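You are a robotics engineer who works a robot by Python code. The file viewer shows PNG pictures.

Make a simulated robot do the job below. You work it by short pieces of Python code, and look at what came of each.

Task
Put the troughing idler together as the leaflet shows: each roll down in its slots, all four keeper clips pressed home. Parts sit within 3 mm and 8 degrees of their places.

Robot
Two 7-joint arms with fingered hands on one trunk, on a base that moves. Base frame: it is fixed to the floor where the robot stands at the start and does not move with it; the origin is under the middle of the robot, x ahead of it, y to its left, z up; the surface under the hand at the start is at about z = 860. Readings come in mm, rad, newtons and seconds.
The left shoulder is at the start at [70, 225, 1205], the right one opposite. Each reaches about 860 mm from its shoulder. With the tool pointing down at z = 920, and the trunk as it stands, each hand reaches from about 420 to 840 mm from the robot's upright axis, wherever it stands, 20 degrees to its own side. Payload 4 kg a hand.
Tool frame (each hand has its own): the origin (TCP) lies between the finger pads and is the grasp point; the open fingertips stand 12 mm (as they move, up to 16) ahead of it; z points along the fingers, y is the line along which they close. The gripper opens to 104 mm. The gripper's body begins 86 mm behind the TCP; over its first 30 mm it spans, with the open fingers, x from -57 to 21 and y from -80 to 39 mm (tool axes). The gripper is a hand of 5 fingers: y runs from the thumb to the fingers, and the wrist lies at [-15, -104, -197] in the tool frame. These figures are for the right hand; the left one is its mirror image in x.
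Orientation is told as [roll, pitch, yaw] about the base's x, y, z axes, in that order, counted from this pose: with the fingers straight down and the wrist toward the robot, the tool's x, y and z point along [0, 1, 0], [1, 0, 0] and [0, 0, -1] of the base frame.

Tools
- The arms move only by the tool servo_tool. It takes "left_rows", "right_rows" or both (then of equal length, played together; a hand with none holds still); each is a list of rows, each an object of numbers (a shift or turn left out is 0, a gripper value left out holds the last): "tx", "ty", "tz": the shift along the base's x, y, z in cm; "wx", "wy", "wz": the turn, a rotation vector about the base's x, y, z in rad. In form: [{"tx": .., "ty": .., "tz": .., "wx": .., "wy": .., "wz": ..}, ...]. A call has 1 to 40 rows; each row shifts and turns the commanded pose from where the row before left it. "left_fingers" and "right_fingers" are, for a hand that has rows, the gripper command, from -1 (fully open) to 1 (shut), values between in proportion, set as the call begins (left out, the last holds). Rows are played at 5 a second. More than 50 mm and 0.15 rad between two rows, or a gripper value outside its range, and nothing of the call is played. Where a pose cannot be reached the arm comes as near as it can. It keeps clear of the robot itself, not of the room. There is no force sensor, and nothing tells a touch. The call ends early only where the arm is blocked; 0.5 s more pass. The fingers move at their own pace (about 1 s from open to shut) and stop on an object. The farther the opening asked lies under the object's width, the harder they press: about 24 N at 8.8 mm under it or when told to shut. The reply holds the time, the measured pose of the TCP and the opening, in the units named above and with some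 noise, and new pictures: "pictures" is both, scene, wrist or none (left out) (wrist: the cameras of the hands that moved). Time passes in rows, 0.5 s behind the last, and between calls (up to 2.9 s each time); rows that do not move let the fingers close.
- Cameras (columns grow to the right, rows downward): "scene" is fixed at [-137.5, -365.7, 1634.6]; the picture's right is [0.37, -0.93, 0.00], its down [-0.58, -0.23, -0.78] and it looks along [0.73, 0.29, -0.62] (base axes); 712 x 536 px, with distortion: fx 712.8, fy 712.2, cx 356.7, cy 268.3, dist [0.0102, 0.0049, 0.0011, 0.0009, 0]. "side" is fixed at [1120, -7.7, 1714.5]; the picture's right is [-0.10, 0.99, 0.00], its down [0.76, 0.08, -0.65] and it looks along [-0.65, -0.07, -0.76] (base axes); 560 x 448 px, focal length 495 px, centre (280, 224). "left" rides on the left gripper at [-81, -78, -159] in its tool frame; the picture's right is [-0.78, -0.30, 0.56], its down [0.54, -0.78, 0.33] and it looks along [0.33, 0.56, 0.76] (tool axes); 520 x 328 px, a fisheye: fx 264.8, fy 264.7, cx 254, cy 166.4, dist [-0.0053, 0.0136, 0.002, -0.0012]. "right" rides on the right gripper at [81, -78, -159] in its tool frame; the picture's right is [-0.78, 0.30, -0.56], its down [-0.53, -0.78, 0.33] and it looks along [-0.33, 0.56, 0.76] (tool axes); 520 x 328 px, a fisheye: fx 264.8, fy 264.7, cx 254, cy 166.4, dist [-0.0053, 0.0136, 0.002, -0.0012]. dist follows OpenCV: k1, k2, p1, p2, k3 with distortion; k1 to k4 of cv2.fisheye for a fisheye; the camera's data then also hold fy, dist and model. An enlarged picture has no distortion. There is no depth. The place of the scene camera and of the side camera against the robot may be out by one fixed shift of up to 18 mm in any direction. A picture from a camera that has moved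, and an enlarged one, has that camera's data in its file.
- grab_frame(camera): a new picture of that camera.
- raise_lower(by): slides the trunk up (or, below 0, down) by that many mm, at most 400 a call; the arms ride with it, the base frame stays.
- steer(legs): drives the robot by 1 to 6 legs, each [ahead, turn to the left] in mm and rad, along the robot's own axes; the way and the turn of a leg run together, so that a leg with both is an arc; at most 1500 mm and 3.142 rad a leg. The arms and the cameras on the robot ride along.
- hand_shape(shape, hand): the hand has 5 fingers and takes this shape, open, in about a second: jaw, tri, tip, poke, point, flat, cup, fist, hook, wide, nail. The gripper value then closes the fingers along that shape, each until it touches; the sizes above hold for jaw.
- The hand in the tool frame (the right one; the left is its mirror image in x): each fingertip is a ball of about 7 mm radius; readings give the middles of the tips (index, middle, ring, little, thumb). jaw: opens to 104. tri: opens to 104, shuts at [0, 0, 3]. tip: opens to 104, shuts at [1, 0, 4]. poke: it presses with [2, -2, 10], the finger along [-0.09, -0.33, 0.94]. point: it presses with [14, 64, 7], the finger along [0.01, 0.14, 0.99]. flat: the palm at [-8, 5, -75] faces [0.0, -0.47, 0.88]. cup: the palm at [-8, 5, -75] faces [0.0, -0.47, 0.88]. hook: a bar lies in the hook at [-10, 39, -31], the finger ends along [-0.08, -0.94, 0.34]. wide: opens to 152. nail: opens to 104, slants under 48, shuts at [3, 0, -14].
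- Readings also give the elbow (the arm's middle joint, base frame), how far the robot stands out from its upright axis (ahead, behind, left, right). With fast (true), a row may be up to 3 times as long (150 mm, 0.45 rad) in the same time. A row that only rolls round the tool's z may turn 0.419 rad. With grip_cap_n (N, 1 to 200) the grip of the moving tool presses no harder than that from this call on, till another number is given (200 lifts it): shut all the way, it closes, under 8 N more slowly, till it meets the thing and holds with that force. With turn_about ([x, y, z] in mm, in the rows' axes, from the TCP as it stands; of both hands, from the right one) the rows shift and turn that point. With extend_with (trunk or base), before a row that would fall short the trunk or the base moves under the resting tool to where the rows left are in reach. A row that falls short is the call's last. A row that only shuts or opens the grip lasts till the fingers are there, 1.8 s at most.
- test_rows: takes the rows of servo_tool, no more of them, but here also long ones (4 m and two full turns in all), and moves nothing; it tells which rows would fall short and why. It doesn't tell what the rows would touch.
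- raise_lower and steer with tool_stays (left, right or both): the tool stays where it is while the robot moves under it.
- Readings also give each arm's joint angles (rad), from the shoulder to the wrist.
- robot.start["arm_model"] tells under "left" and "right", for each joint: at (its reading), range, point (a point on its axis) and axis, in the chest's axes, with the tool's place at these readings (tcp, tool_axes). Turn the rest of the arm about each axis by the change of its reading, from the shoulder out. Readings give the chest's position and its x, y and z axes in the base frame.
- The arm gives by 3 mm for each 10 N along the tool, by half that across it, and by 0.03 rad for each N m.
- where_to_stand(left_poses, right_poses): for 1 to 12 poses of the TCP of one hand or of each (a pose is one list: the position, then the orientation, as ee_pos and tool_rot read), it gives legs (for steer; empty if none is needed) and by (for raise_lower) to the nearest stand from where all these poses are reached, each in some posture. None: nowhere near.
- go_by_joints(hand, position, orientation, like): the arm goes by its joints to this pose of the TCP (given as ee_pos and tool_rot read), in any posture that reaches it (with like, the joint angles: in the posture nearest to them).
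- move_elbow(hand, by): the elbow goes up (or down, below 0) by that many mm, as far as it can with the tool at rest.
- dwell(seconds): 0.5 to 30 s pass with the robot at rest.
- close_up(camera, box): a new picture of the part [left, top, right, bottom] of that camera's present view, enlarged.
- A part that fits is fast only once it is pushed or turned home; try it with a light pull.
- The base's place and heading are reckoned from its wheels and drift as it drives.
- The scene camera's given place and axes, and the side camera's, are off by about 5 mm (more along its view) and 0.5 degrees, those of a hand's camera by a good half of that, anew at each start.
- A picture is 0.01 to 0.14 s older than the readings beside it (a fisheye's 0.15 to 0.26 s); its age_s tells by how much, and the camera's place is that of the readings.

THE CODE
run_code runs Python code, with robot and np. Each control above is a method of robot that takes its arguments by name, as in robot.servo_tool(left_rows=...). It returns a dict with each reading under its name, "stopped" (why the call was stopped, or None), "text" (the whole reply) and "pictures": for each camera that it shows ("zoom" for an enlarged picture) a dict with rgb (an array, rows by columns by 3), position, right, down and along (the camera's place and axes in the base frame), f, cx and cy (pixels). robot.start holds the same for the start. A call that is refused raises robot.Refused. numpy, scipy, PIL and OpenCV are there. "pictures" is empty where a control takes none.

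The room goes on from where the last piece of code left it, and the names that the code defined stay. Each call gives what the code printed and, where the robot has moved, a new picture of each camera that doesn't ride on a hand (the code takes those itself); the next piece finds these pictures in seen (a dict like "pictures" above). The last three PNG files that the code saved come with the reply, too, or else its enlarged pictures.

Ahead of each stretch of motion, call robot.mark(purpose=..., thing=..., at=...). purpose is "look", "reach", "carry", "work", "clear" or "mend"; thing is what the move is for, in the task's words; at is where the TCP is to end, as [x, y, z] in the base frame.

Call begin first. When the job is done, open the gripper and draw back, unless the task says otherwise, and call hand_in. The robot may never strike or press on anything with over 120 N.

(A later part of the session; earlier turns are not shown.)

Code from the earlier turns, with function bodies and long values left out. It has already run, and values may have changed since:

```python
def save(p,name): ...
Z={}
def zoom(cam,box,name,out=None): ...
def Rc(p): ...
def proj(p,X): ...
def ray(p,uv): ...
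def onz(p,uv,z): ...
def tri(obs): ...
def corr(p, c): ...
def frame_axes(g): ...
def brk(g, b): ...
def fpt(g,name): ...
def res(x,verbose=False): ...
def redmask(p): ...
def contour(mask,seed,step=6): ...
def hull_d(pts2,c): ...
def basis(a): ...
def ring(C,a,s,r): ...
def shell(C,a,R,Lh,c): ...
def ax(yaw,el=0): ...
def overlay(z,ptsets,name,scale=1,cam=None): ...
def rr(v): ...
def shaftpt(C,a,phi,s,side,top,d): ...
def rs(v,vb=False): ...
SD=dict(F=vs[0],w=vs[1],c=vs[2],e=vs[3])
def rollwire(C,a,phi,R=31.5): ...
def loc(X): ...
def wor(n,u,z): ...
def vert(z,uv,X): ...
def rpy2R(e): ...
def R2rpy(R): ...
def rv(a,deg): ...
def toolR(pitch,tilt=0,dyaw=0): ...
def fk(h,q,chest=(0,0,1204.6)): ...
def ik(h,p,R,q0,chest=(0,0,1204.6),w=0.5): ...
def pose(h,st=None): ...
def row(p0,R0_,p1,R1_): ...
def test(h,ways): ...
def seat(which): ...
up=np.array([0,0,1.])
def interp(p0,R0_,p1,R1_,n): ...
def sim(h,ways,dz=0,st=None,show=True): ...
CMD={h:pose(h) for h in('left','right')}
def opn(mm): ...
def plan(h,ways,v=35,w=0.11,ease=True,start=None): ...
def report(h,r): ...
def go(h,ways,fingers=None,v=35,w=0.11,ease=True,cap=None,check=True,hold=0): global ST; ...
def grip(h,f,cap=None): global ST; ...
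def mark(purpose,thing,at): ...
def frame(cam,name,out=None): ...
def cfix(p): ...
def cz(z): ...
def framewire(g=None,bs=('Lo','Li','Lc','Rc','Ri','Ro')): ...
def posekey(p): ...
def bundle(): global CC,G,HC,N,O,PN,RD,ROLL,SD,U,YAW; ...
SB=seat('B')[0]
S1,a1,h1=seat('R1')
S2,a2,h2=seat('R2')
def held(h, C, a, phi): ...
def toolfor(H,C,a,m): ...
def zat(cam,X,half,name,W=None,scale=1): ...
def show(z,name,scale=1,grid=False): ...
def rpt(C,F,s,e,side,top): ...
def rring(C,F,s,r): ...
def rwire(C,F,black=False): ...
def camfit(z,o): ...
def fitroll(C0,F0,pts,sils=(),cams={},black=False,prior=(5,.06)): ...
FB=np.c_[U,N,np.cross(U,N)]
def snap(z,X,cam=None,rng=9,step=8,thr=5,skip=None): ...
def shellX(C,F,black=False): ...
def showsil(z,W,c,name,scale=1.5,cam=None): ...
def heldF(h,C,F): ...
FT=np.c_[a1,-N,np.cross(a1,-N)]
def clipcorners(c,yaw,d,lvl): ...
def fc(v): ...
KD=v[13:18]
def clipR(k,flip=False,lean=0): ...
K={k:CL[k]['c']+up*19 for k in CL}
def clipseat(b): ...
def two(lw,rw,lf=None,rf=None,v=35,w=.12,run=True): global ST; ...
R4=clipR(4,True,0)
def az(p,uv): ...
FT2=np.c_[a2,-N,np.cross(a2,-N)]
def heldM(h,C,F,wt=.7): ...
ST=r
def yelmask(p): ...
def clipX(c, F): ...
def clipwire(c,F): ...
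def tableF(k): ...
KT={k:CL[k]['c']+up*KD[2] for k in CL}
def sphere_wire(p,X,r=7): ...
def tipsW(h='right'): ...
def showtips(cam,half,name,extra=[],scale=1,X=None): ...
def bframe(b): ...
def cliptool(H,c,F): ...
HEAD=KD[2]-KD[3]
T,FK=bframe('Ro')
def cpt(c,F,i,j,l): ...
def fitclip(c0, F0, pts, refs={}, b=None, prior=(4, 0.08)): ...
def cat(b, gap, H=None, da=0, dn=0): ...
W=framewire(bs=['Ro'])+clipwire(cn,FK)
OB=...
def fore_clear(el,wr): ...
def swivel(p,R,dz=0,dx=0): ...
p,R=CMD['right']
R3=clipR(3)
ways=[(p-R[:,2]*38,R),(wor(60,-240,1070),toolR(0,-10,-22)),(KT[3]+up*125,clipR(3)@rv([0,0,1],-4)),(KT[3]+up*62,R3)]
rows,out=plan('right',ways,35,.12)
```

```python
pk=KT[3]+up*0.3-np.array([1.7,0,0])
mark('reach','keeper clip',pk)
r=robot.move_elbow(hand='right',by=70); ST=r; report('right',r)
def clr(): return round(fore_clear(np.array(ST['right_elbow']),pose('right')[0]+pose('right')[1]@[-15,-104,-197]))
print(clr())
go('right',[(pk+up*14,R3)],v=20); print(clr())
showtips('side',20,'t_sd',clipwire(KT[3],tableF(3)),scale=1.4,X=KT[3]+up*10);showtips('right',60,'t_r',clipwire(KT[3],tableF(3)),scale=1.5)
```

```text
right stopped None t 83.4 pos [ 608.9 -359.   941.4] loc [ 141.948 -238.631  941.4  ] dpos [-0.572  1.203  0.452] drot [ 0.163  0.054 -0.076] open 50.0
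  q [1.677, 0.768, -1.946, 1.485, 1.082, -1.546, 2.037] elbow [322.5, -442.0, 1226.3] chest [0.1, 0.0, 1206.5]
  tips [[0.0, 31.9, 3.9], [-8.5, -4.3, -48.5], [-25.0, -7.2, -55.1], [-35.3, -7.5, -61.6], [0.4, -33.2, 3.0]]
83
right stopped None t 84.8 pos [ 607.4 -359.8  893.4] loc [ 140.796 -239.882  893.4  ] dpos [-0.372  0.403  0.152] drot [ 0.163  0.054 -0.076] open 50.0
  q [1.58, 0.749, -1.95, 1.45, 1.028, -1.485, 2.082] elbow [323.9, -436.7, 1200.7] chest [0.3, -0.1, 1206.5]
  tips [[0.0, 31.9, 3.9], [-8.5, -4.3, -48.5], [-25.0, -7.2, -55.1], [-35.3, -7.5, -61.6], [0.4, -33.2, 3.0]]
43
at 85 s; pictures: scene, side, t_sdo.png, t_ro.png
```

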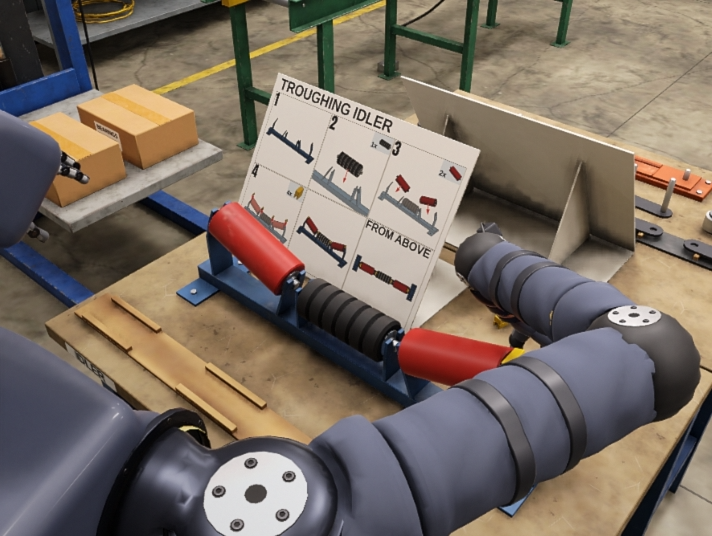

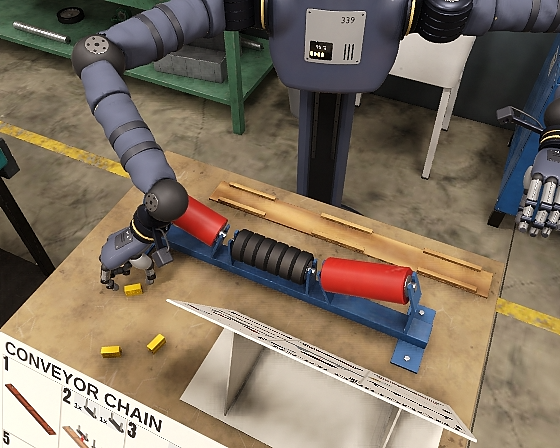

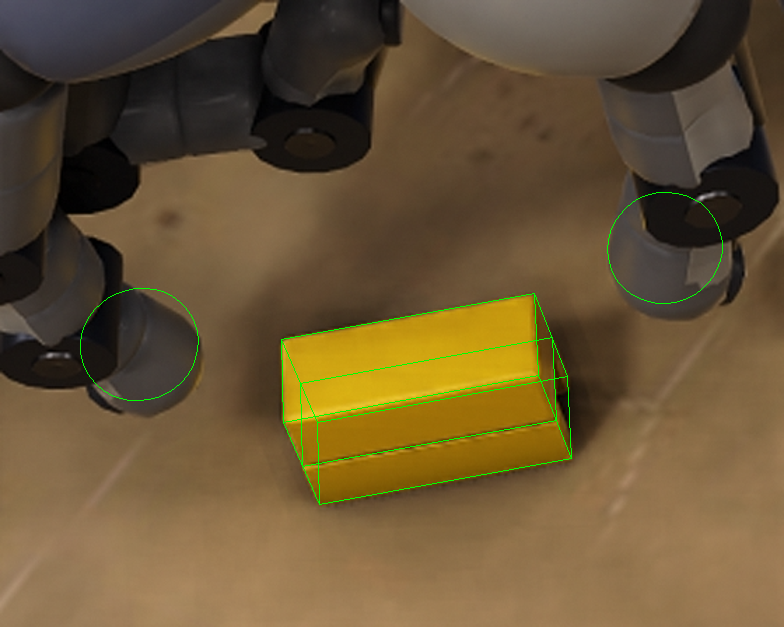

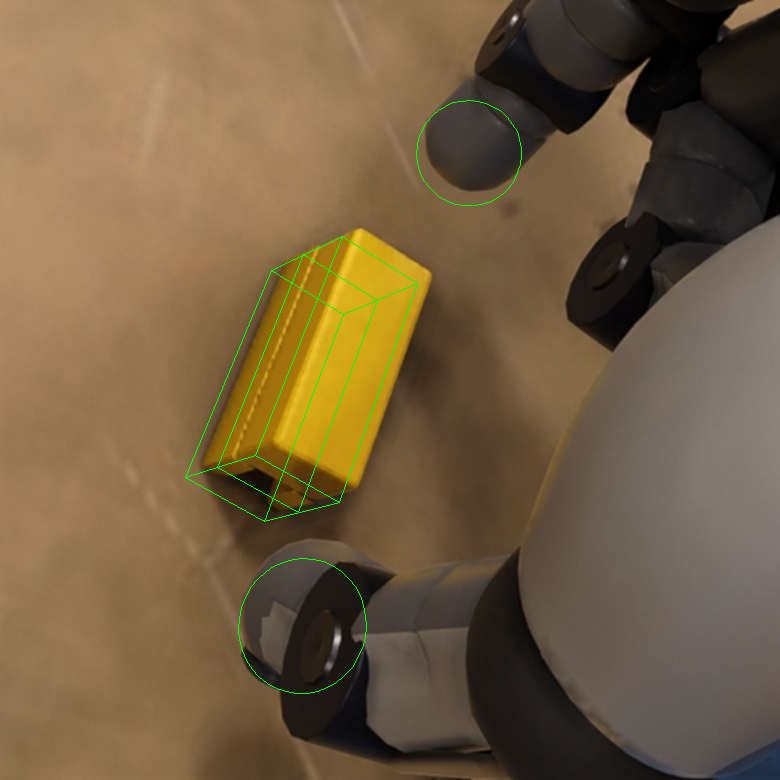

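```python
p,R=pose('right')
for a_,b_ in(((310,145),(600,265)),((90,175),(665,85)),((58,360),(500,35))):
    X,e=tri([(cz('t_sd'),np.array(a_)/1.4),(cz('t_r'),np.array(b_)/1.5)]); print(R.T@(X-p),e)
go('right',[(pk,R3)],v=8,ease=False); print(clr())
grip('right',1)
showtips('side',20,'t_sd',clipwire(KT[3],tableF(3)),scale=1.4,X=KT[3]+up*10);showtips('right',55,'t_r',clipwire(KT[3],tableF(3)),scale=1.5)
```

```text
[  1.717   2.329 -34.58 ] [1.2, 1.2]
[ -0.93   28.852 -33.102] [1.3, 1.3]
[  9.89   38.482 -11.043] [1.0, 1.0]
right stopped None t 85.7 pos [ 606.9 -360.5  879.2] loc [ 140.556 -240.708  879.2  ] dpos [-0.872 -0.297 -0.048] drot [ 0.163  0.054 -0.076] open 50.0
  q [1.571, 0.735, -1.981, 1.44, 1.031, -1.454, 2.103] elbow [328.3, -432.0, 1195.5] chest [0.0, -0.0, 1204.9]
  tips [[0.0, 31.9, 3.9], [-8.5, -4.3, -48.5], [-25.0, -7.2, -55.1], [-35.3, -7.5, -61.6], [0.4, -33.2, 3.0]]
32
right stopped None t 87.4 pos [ 607.  -360.4  879. ] loc [ 140.617 -240.581  879.   ] dpos [-0.772 -0.197 -0.248] drot [ 0.163  0.054 -0.076] open 22.4
  q [1.571, 0.735, -1.981, 1.438, 1.03, -1.454, 2.103] elbow [328.3, -432.0, 1195.5] chest [0.1, 0.2, 1204.8]
  tips [[-0.7, 17.2, 3.7], [-8.0, -4.4, -52.7], [-24.9, -6.7, -60.1], [-35.6, -7.0, -65.7], [-0.7, -21.4, 2.7]]
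at 87 s; pictures: scene, side, t_sdo.png, t_ro.png
```

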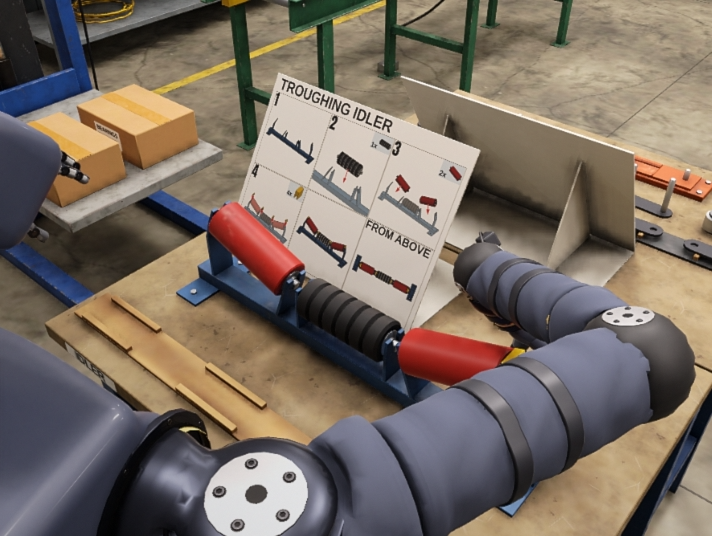

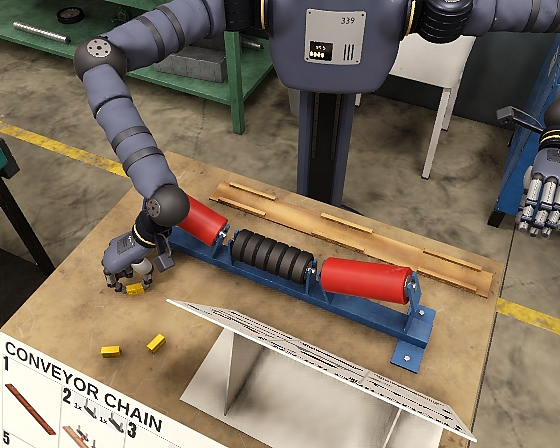

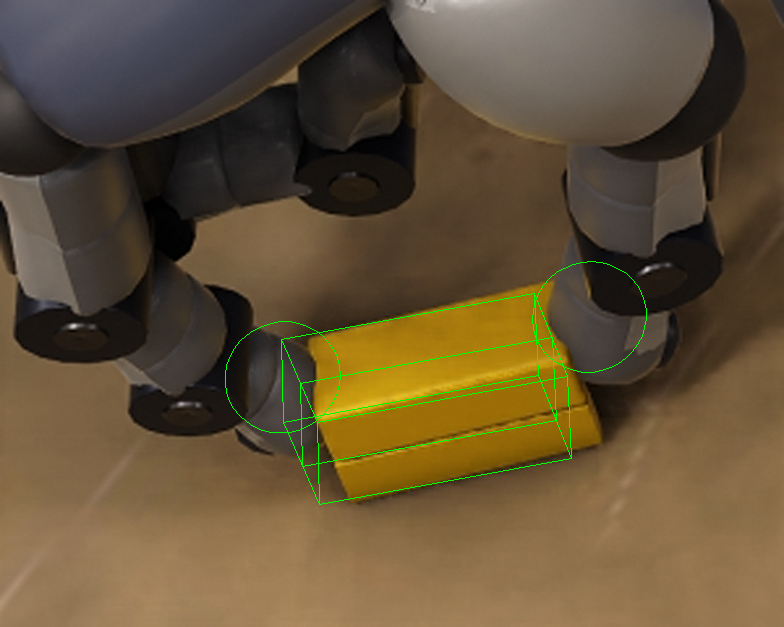

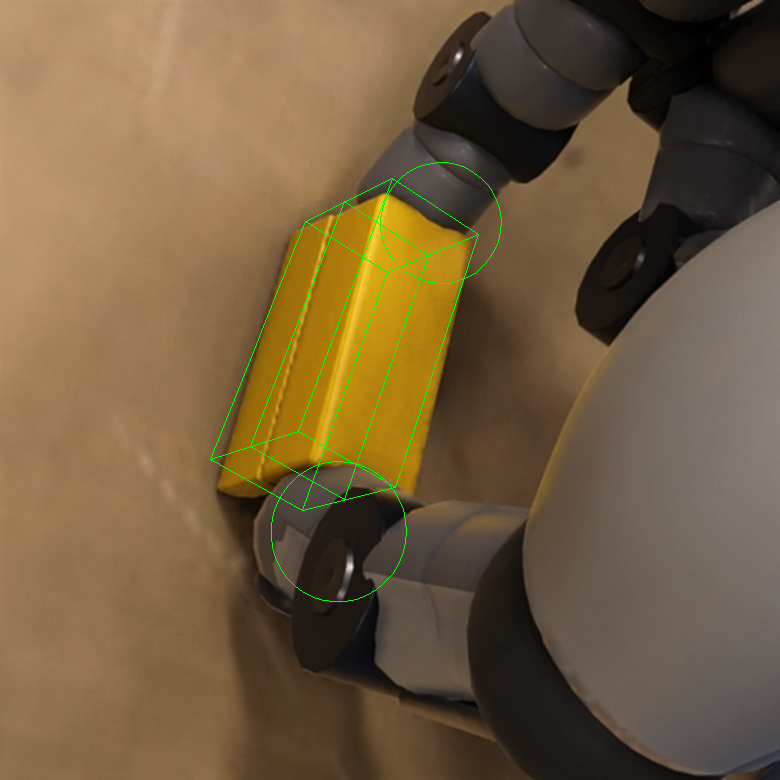

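```python
sc_=lambda uv,s:((uv[0]+.5)/s-.5,(uv[1]+.5)/s-.5)
pts=[('t_sd',i,j,l,sc_(uv,1.4)) for i,j,l,uv in[(-1,1,'b',(602,443)),(-1,1,'m',(587,405)),(1,1,'b',(350,501)),(1,1,'m',(335,464)),(1,1,'t',(316,418)),(1,-1,'t',(309,339))]]+[('t_r',i,j,l,sc_(uv,1.5)) for i,j,l,uv in[(1,1,'t',(385,194)),(1,1,'m',(333,214)),(1,1,'b',(291,233)),(1,-1,'t',(474,238)),(-1,1,'b',(217,487)),(-1,1,'m',(259,481)),(-1,1,'t',(315,460))]]
cm,Fc,cs=fitclip(KT[3],tableF(3),pts,prior=(2.5,.08))
cm=cm-np.array([1.2,0,0])   # kinematic offset seen here
HK=heldM('right',cm,Fc,.5); print(HK)
T,FK=bframe('Rc'); pt,Rt=cat('Rc',7,da=-1.5)
p,R=CMD['right']
ways=[(p+up*70,R),(wor(110,-200,1025),toolR(0,0,-38)),(wor(35,-110,1040),toolR(0,0,-10)),(pt+up*30,Rt),(pt,Rt)]
rows,out=plan('right',ways,35,.12)
for p_,R_ in out[::2]: print(loc(p_).round(),'th',loc(p_+R_@[0,-22,3]).round(),'palm',loc(p_+R_@[-15,-75,-95]).round(),'cam',loc(p_+R_@[81,-78,-159]).round(),'clipclear',np.linalg.norm(OB-(p_+R_@[0,0,15]),axis=1).min().round())
```

```text
cost 5.5 38 shift(n,a,h) [-3.587 -0.377  0.645] turn(n,a,h) [1.795 0.059 4.826] camoff [-0.261  0.967 -0.873]
(array([ 0.494, -3.4  , -0.469]), array([[ 0.084,  0.996, -0.031],
       [ 0.996, -0.084,  0.002],
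       [-0.   , -0.031, -1.   ]]))
[ 141. -240.  892.] th [ 128. -223.  889.] palm [  83. -190.  987.] cam [ 158. -129. 1051.] clipclear 151.0
[ 141. -240.  950.] th [ 128. -223.  947.] palm [  83. -190. 1045.] cam [ 158. -129. 1109.] clipclear 122.0
[ 120. -213. 1015.] th [ 104. -198. 1012.] palm [  54. -173. 1110.] cam [ 117. -100. 1174.] clipclear 89.0
[  89. -173. 1033.] th [  70. -163. 1030.] palm [  16. -150. 1128.] cam [  60.  -65. 1192.] clipclear 66.0
[  52. -128. 1039.] th [  31. -123. 1036.] palm [ -24. -124. 1134.] cam [  -2.  -30. 1198.] clipclear 49.0
[   5.  -87. 1023.] th [ -17.  -85. 1020.] palm [ -71.  -92. 1118.] cam [ -66.    6. 1179.] clipclear 29.0
[  3. -85. 988.] th [-19. -84. 985.] palm [ -73.  -91. 1083.] cam [ -68.    7. 1144.] clipclear 11.0
at 87 s; pictures: none, as the robot has not moved
```

```python
pt,Rt=cat('Rc',8,da=-2)
ways=[(p+up*70,R),(wor(110,-200,1025),toolR(0,0,-38)),(wor(35,-110,1040),toolR(0,0,-12)),(pt+up*30,Rt),(pt,Rt)]
mark('carry','keeper clip',pt)
go('right',ways,v=35,w=.12)
cn=T+FK[:,2]*(KD[2]+8)-FK[:,1]*2
zat('scene',T+FK[:,2]*12,21,'c_sc');zat('side',T+FK[:,2]*12,16,'c_sd');zat('right',T+FK[:,2]*12,42,'c_r')
```

```text
right stopped None t 90.5 pos [ 524.8 -168.7  989.4] loc [ -0.331 -86.83  989.4  ] dpos [-3.77   0.361  0.304] drot [-0.06   0.112 -0.223] open 22.0
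  q [1.803, 0.691, -1.899, 2.046, 1.019, -1.508, 1.827] elbow [327.6, -421.4, 1259.0] chest [-0.1, -0.3, 1202.5]
  tips [[-0.7, 17.2, 3.7], [-7.7, -3.0, -59.1], [-25.1, -5.1, -64.9], [-36.9, -4.8, -71.5], [0.2, -22.0, 3.1]]
at 90 s; pictures: scene, side, c_sc.png, c_sd.png, c_r.png
```

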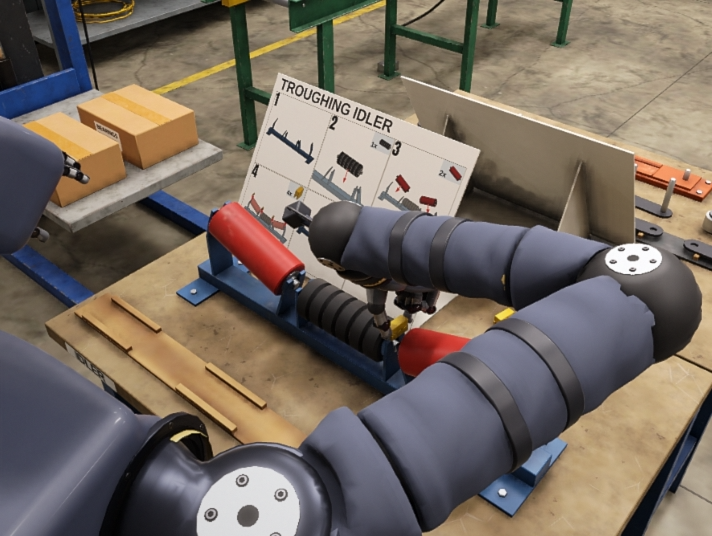

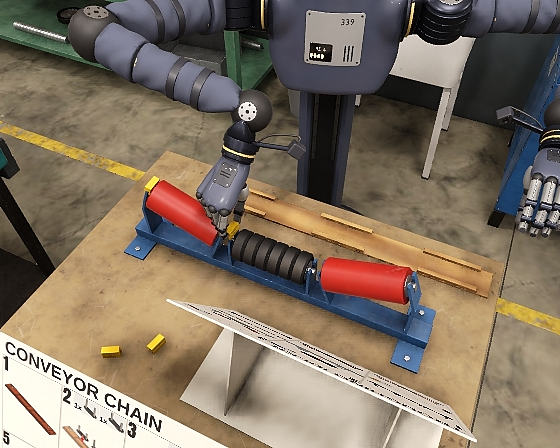

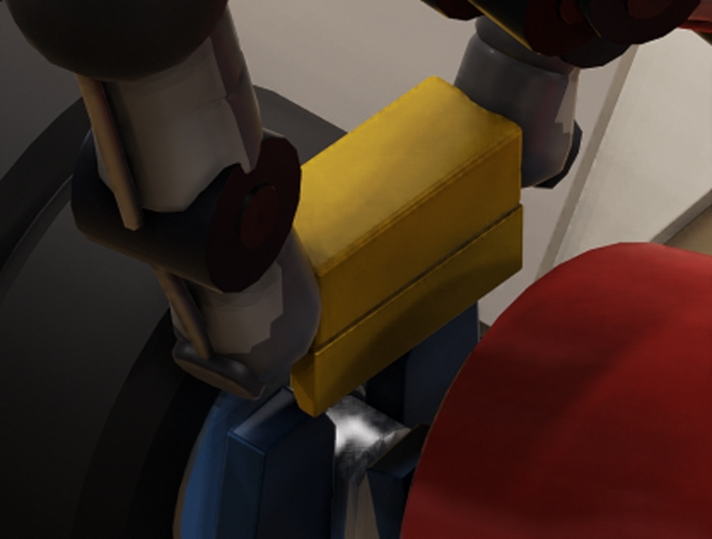

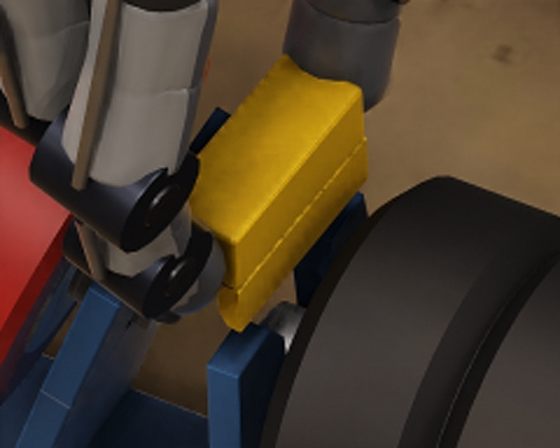

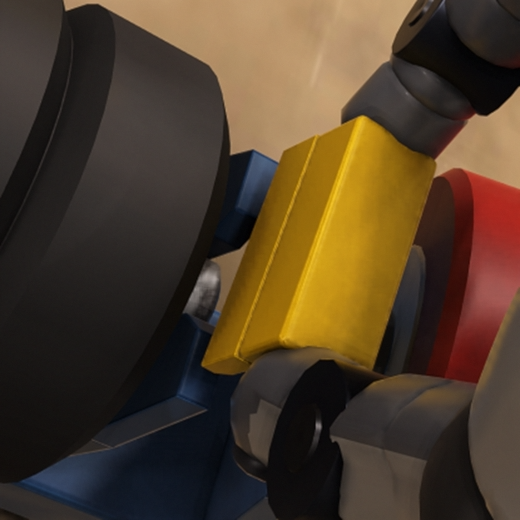

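```python
pts=[('c_sc',-1,-1,'t',(319,274)),('c_sc',-1,-1,'m',(314,351)),('c_sc',-1,-1,'b',(315,418)),('c_sc',1,-1,'b',(523,270)),('c_sc',1,-1,'m',(522,204)),('c_sc',1,-1,'t',(522,127)),('c_sc',1,1,'t',(435,75)),
('c_sd',-1,1,'t',(361,85)),('c_sd',-1,1,'m',(366,140)),('c_sd',-1,1,'b',(368,180)),('c_sd',1,1,'t',(234,241)),('c_sd',1,1,'m',(237,291)),('c_sd',1,1,'b',(239,333)),('c_sd',-1,-1,'t',(286,55)),
('c_r',1,1,'t',(363,114)),('c_r',1,1,'m',(318,135)),('c_r',1,1,'b',(283,151)),('c_r',-1,1,'b',(201,365)),('c_r',-1,1,'m',(237,356)),('c_r',-1,1,'t',(283,340)),('c_r',1,-1,'t',(437,161))]
cm,Fc,cs=fitclip(cn,FK,pts,{'c_r':dict(Rc_f_to_l=(253,150),Rc_n_to_l=(177,396),Rc_n_to_r=(207,410))},'Rc')
print(FK.T@(pose('right')[0]-CMD['right'][0]), FK.T@(fk('right',ST['right_joint angles'],ST['chest position'])[0]-CMD['right'][0]), ST['robot x, y, heading'])
print(FK.T@(Z['c_r']['position']-(CMD['right'][0]+CMD['right'][1]@[81,-78,-159])))
```

```text
cost 13.7 60 shift(n,a,h) [-0.307 -0.291 -0.189] turn(n,a,h) [-1.938  0.127 -4.721] camoff [ 1.778  0.824 -2.869]
 leg-bottom line vs bracket tips (n,a,h): [array([-16.152,  -1.64 ,   7.835]), array([15.398, -4.246,  7.809])]  top [-0.307 -2.291 27.146]
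[-3.678 -0.905  0.304] [-3.595 -2.319 -0.728] [0.7, -0.4, -0.001]
[-4.432 -2.394  0.796]
at 90 s; pictures: none, as the robot has not moved
```

```python
def heldM(h,C,F,wt=.85):
    p,R=CMD[h]; pm=(pose(h)[0]+fk(h,ST[h+'_joint angles'],ST['chest position'])[0]+OFFK)/2; p=p+wt*(pm-p); return R.T@(C-p),R.T@F
OFFK=np.array([0.3,0.6,0.0])
HK=heldM('right',cm,Fc); print(HK[0])
mark('carry','keeper clip',cat('Rc',1.5)[0])
go('right',[cat('Rc',4.5),cat('Rc',1.5)],v=2,w=.025,ease=False)
cn=T+FK[:,2]*(KD[2]+1.5)
zat('scene',T+FK[:,2]*8,19,'c_sc');zat('side',T+FK[:,2]*8,14,'c_sd');zat('right',T+FK[:,2]*8,40,'c_r')
```

```text
[ 1.518 -0.729 -0.486]
right stopped None t 92.0 pos [ 524.5 -167.5  981.5] loc [ -1.011 -85.797 981.5  ] dpos [-2.02  -0.507 -1.054] drot [-0.121  0.11   0.275] open 22.0
  q [1.791, 0.735, -1.916, 2.075, 0.965, -1.414, 1.78] elbow [322.4, -432.7, 1254.1] chest [-0.3, 0.9, 1204.9]
  tips [[-0.7, 17.2, 3.7], [-7.7, -3.0, -59.1], [-25.1, -5.1, -64.9], [-36.9, -4.8, -71.5], [0.2, -22.0, 3.1]]
at 92 s; pictures: scene, side, c_sc.png, c_sd.png, c_r.png
```

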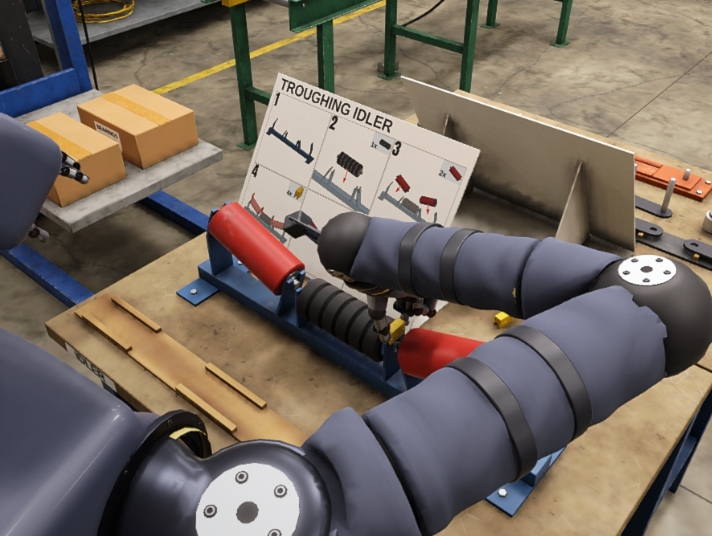

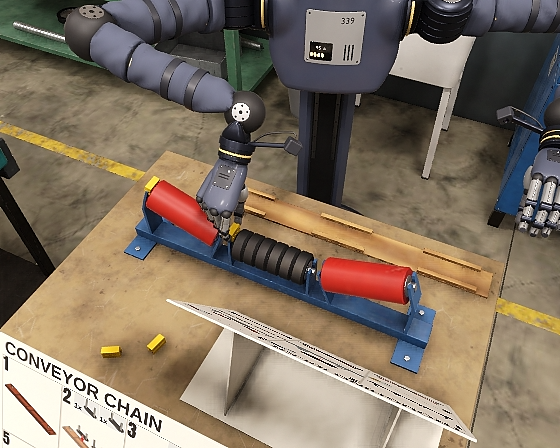

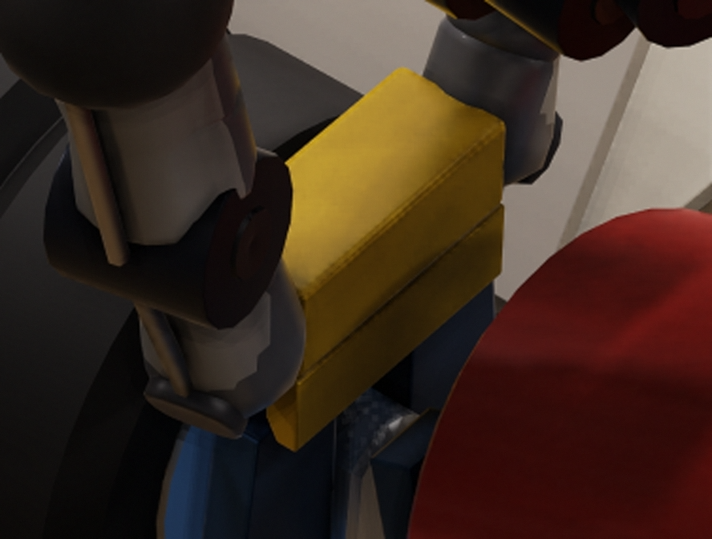

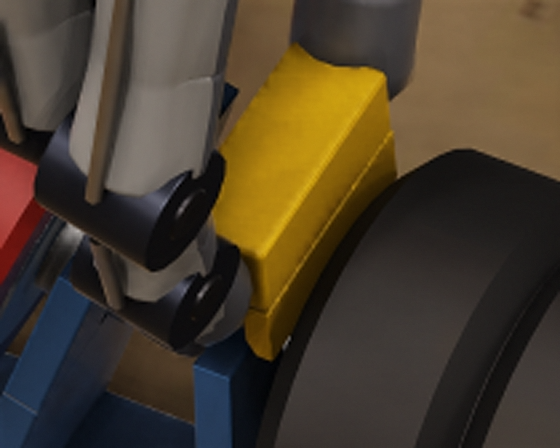

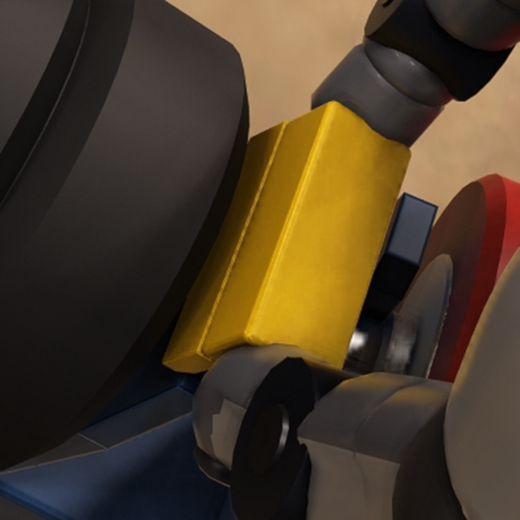

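```python
pts=[('c_sc',-1,-1,'t',(303,294)),('c_sc',-1,-1,'m',(299,377)),('c_sc',-1,-1,'b',(296,453)),('c_sc',1,-1,'b',(502,274)),('c_sc',1,-1,'m',(503,205)),('c_sc',1,-1,'t',(505,121)),('c_sc',1,1,'t',(402,66)),
('c_sd',-1,1,'t',(385,72)),('c_sd',-1,1,'m',(392,132)),('c_sd',1,1,'t',(263,256)),('c_sd',1,1,'m',(268,312)),('c_sd',1,1,'b',(273,360)),('c_sd',-1,-1,'t',(294,44)),
('c_r',1,1,'t',(334,100)),('c_r',1,1,'m',(287,122)),('c_r',1,1,'b',(251,137)),('c_r',-1,1,'b',(162,362)),('c_r',-1,1,'m',(198,352)),('c_r',-1,1,'t',(246,336)),('c_r',1,-1,'t',(412,150))]
cm,Fc,cs=fitclip(cn,FK,pts,{'c_r':dict(Ri_f_to_l=(404,193),Ri_f_to_r=(437,206))},'Rc')
print(FK.T@(pose('right')[0]-CMD['right'][0]), FK.T@(fk('right',ST['right_joint angles'],ST['chest position'])[0]-CMD['right'][0]))
W=framewire(bs=['Rc'])+clipwire(cm,Fc); overlay('c_sc',W,'a.png');overlay('c_sd',W,'b.png',1.3)
```

```text
cost 13.5 56 shift(n,a,h) [-1.493 -0.116 -0.091] turn(n,a,h) [-0.2    0.051  0.33 ] camoff [-0.487  2.209 -0.005]
 leg-bottom line vs bracket tips (n,a,h): [array([-17.338,  -0.275,   1.423]), array([14.319, -0.093,  1.395])]  top [-1.493 -0.116 20.743]
[-1.739 -1.146 -1.054] [-1.972 -0.476 -0.295]
at 92 s; pictures: a.png, b.png
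```

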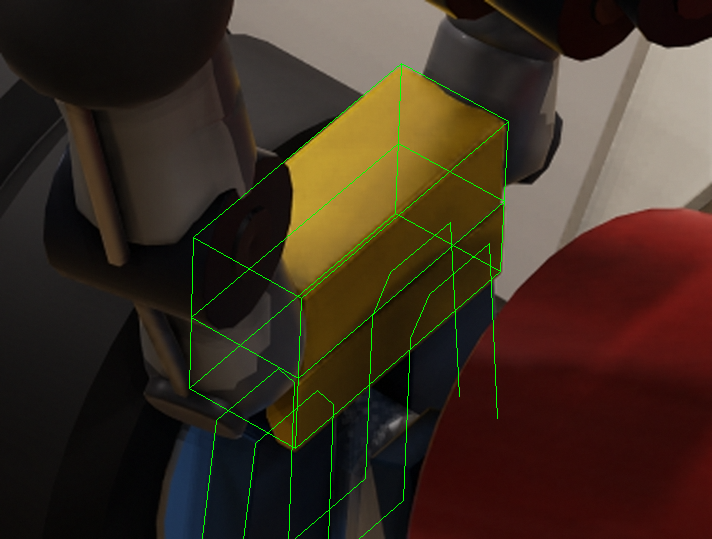

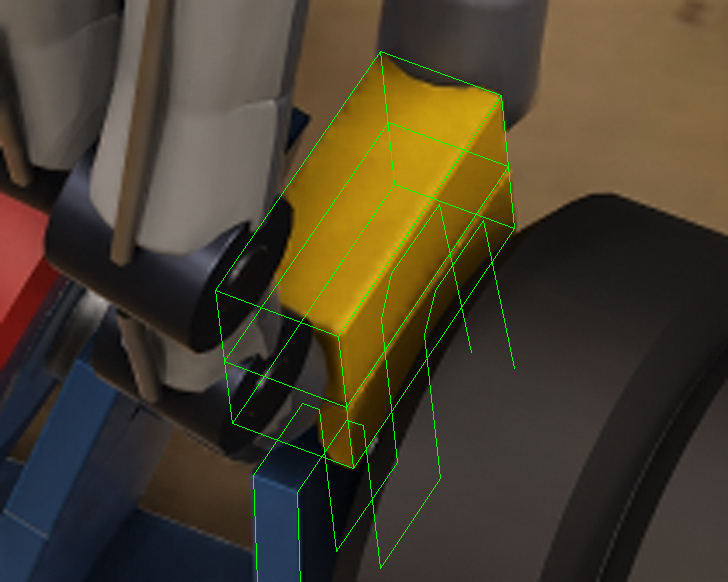

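```python
mark('work','keeper clip',cat('Rc',-9)[0])
go('right',[cat('Rc',-3.5,dn=1.0,da=0.1)],v=1.4,ease=False)
cn=T+FK[:,2]*(KD[2]-3.5); W=framewire(bs=['Rc'])+clipwire(cn,FK)
print(FK.T@(pose('right')[0]-CMD['right'][0]))
zat('scene',T+FK[:,2]*4,19,'c_sc',W);zat('side',T+FK[:,2]*4,14,'c_sd',W)
```

```text
right stopped None t 93.1 pos [ 526.  -167.7  978.4] loc [  0.471 -85.49  978.4  ] dpos [-1.497 -0.471  0.846] drot [-0.121  0.11   0.275] open 22.0
  q [1.782, 0.733, -1.92, 2.07, 0.956, -1.408, 1.78] elbow [323.3, -430.9, 1251.6] chest [-0.3, 0.8, 1204.9]
  tips [[-0.7, 17.2, 3.7], [-7.7, -3.0, -59.1], [-25.1, -5.1, -64.9], [-36.9, -4.8, -71.5], [0.2, -22.0, 3.1]]
[-1.257 -0.939  0.846]
at 93 s; pictures: scene, side, c_sco.png, c_sdo.png
```

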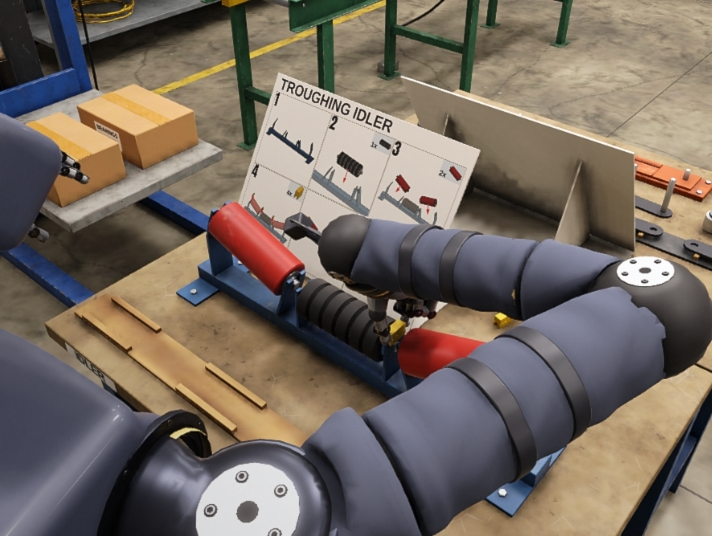

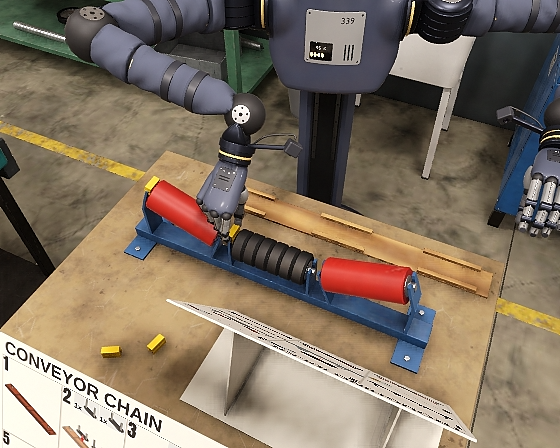

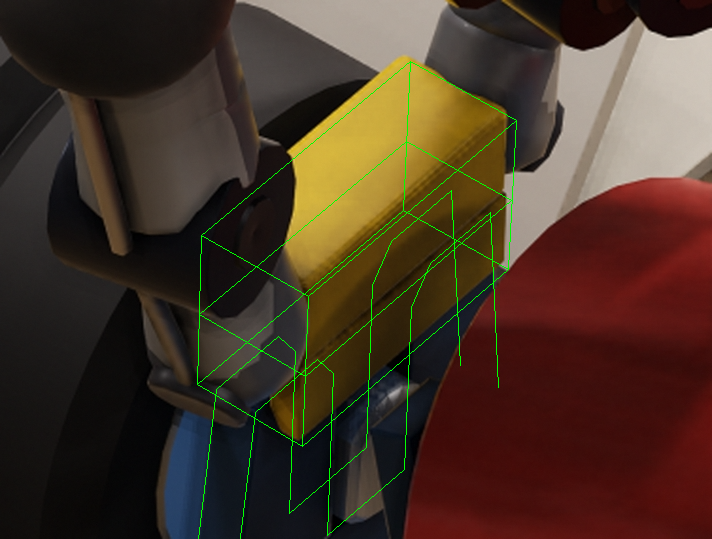

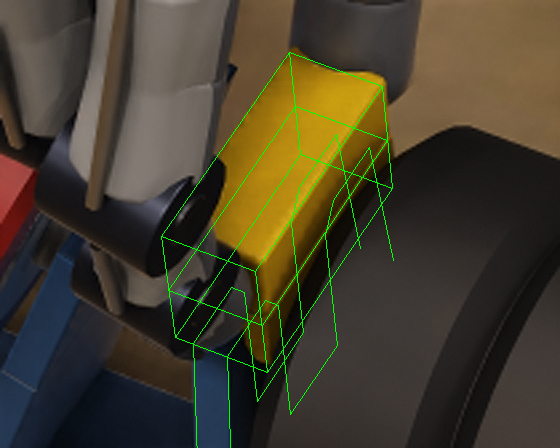

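```python
go('right',[cat('Rc',-17,dn=1.2,da=0.1)],v=2.2,ease=False)
cn=T+FK[:,2]*HEAD; W=framewire(bs=['Rc'])+clipwire(cn,FK)
print(FK.T@(pose('right')[0]-CMD['right'][0]))
zat('scene',T+FK[:,2]*2,19,'c_sc',W);zat('side',T+FK[:,2]*2,14,'c_sd',W)
```

```text
right stopped None t 94.8 pos [ 526.3 -168.3  972.1] loc [  0.952 -85.957 972.1  ] dpos [-1.386 -1.004  8.046] drot [-0.127 -0.252  0.046] open 22.3
  q [1.761, 0.73, -1.923, 2.065, 0.929, -1.401, 1.791] elbow [323.1, -432.6, 1247.3] chest [-0.4, -0.2, 1206.4]
  tips [[-0.7, 17.2, 3.7], [-7.7, -3.0, -59.1], [-25.1, -5.1, -64.9], [-36.9, -4.8, -71.5], [0.2, -22.0, 3.1]]
[-0.976 -1.406  8.046]
at 95 s; pictures: scene, side, c_sco.png, c_sdo.png
```

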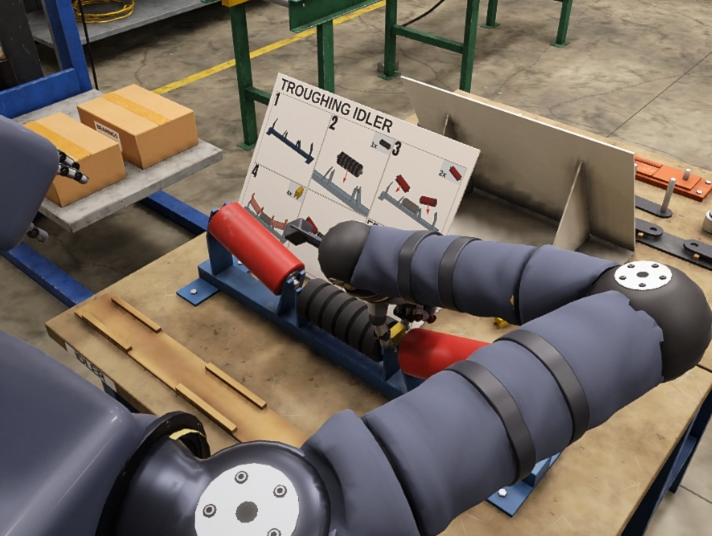

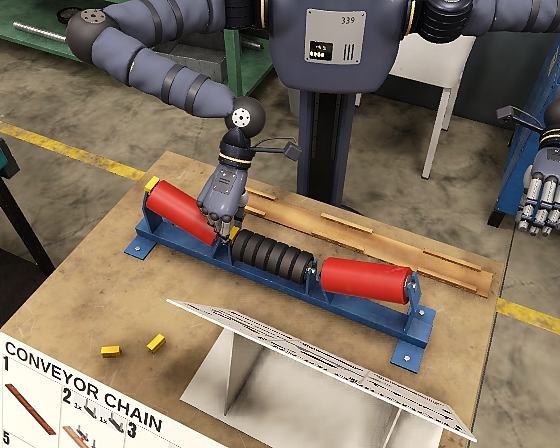

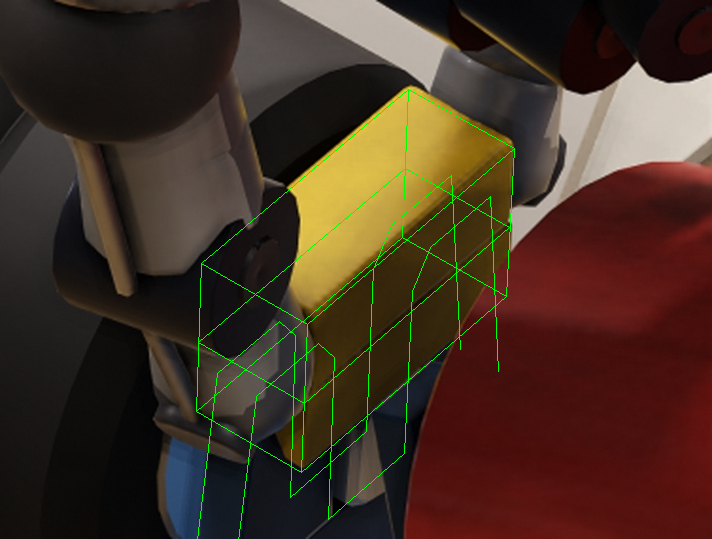

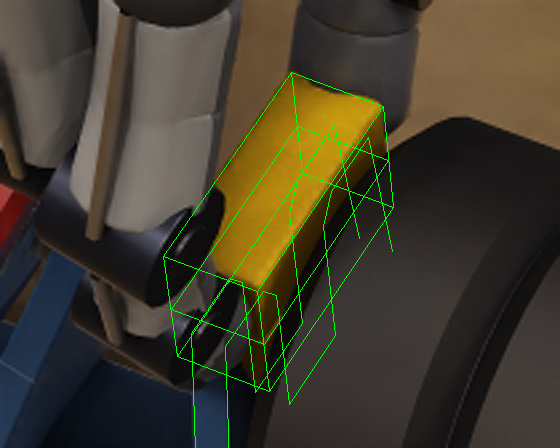

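```python
go('right',[cat('Rc',-6.4,dn=1.2,da=0.1)],v=4,ease=False)
print(FK.T@(pose('right')[0]-CMD['right'][0]))
zat('scene',T+FK[:,2]*2,19,'c_sc2',W);zat('side',T+FK[:,2]*2,14,'c_sd2',W)
```

```text
right stopped None t 95.6 pos [ 526.5 -168.4  972.7] loc [  1.174 -85.985 972.7  ] dpos [-1.186 -1.104 -1.954] drot [-0.138  0.237  0.275] open 21.9
  q [1.768, 0.733, -1.916, 2.066, 0.944, -1.408, 1.78] elbow [324.5, -432.8, 1248.2] chest [1.0, 1.1, 1205.1]
  tips [[-0.7, 17.2, 3.7], [-7.7, -3.0, -59.1], [-25.1, -5.1, -64.9], [-36.9, -4.8, -71.5], [0.2, -22.0, 3.1]]
[-0.754 -1.434 -1.954]
at 96 s; pictures: scene, side, c_sc2o.png, c_sd2o.png
```

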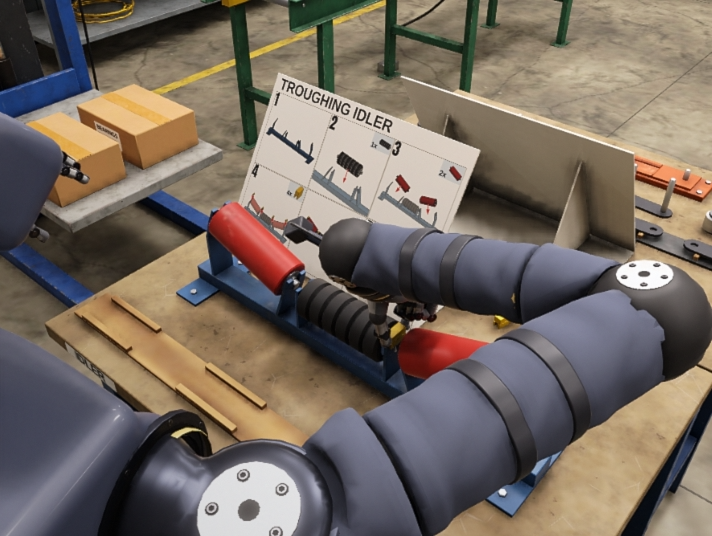

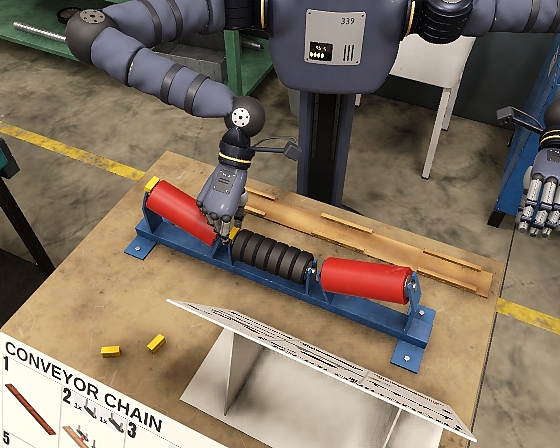

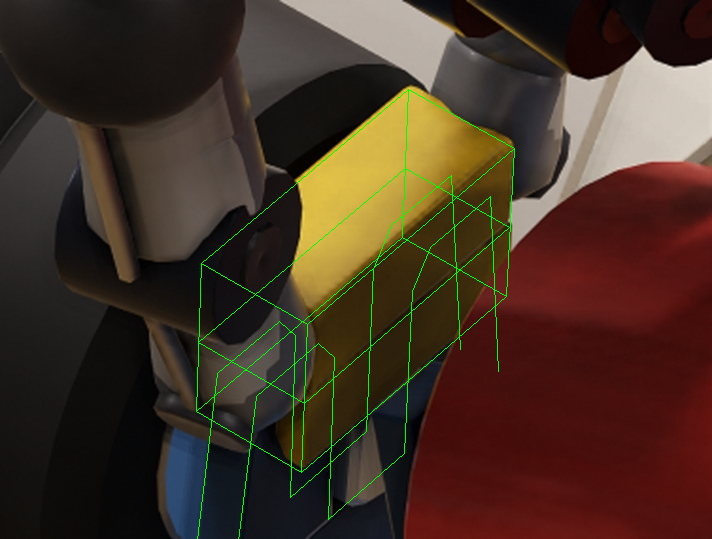

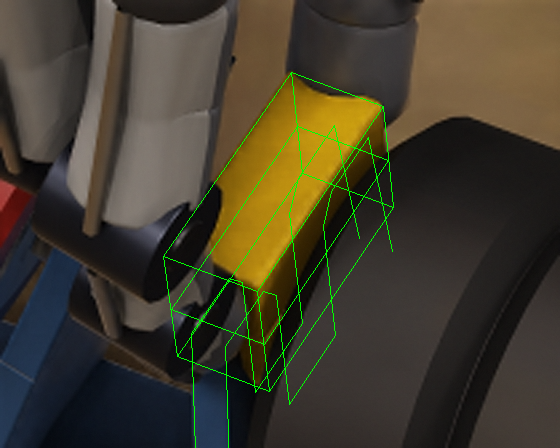

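```python
p,R=CMD['right']
mark('clear','keeper clip',p-R[:,2]*40)
go('right',[(p+R[:,2]*2,R)],fingers=opn(48),hold=1)
RK1=clipR(1,False,11); pk=KT[1]+up*0.3-np.array([1.5,0.3,0])
ways=[(p+up*42,R),(wor(90,-115,1015),toolR(0,5,-5)),(pk+up*75-RK1[:,1]*15,RK1),(pk+up*20,RK1)]
rows,out=plan('right',ways,35,.12)
for p_,R_ in out[::2]: print(loc(p_).round(),'th',loc(p_+R_@[0,-33,3]).round(),'cam',loc(p_+R_@[81,-78,-159]).round(),swivel(p_,R_)[1][1:4])
mark('reach','keeper clip',pk)
go('right',ways,v=35,w=.12); print(clr())
showtips('side',24,'t_sd',clipwire(KT[1],tableF(1)),scale=1.4,X=KT[1]+up*10);showtips('scene',30,'t_sc',clipwire(KT[1],tableF(1)),X=KT[1]+up*10);showtips('right',60,'t_r',clipwire(KT[1],tableF(1)),scale=1.5)
```

```text
right stopped None t 96.6 pos [ 526.8 -167.2  974.3] loc [  1.06  -84.754 974.3  ] dpos [-0.893  0.093  1.646] drot [ 0.022 -0.001  0.275] open 44.2
  q [1.766, 0.733, -1.915, 2.066, 0.942, -1.408, 1.78] elbow [324.5, -432.8, 1248.2] chest [-0.4, -0.0, 1205.3]
  tips [[-0.4, 29.7, 4.4], [-7.7, -3.7, -53.3], [-25.4, -6.8, -61.8], [-37.1, -7.7, -67.8], [-0.4, -33.1, 3.3]]
[  2. -85. 988.] th [-31. -84. 985.] cam [ -76.   -4. 1147.] [(0, 1193, 127), (15, 1261, 156), (30, 1325, 172)]
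[  12.  -88. 1017.] th [ -21.  -88. 1013.] cam [ -66.   -8. 1176.] [(0, 1209, 145), (15, 1277, 175), (30, 1340, 191)]
[  84. -114. 1015.] th [  51. -111. 1012.] cam [  12.  -40. 1180.] [(0, 1207, 131), (15, 1270, 153), (30, 1329, 162)]
[ 148. -123.  999.] th [ 116. -117.  996.] cam [  80.  -54. 1168.] [(0, 1197, 110), (15, 1253, 130), (30, 1306, 141)]
[ 201. -127.  961.] th [ 169. -119.  958.] cam [ 136.  -62. 1132.] [(0, 1176, 78), (15, 1224, 96), (30, 1269, 110)]
[ 219. -130.  912.] th [ 187. -123.  909.] cam [ 154.  -66. 1083.] [(0, 1151, 39), (15, 1194, 56), (30, 1234, 71)]
right stopped None t 99.7 pos [ 718.1 -282.9  900.3] loc [ 219.853 -130.712  900.3  ] dpos [-0.583  0.506  1.052] drot [-0.007  0.206  0.184] open 47.0
  q [1.531, 0.66, -1.88, 1.23, 1.004, -0.887, 1.503] elbow [341.7, -411.8, 1186.5] chest [-0.5, 0.2, 1205.4]
  tips [[-0.3, 30.5, 4.3], [-9.6, -3.7, -47.1], [-25.9, -7.0, -54.7], [-35.9, -8.2, -61.5], [-0.4, -33.1, 3.3]]
47
at 100 s; pictures: scene, side, t_sdo.png, t_sco.png, t_ro.png
```

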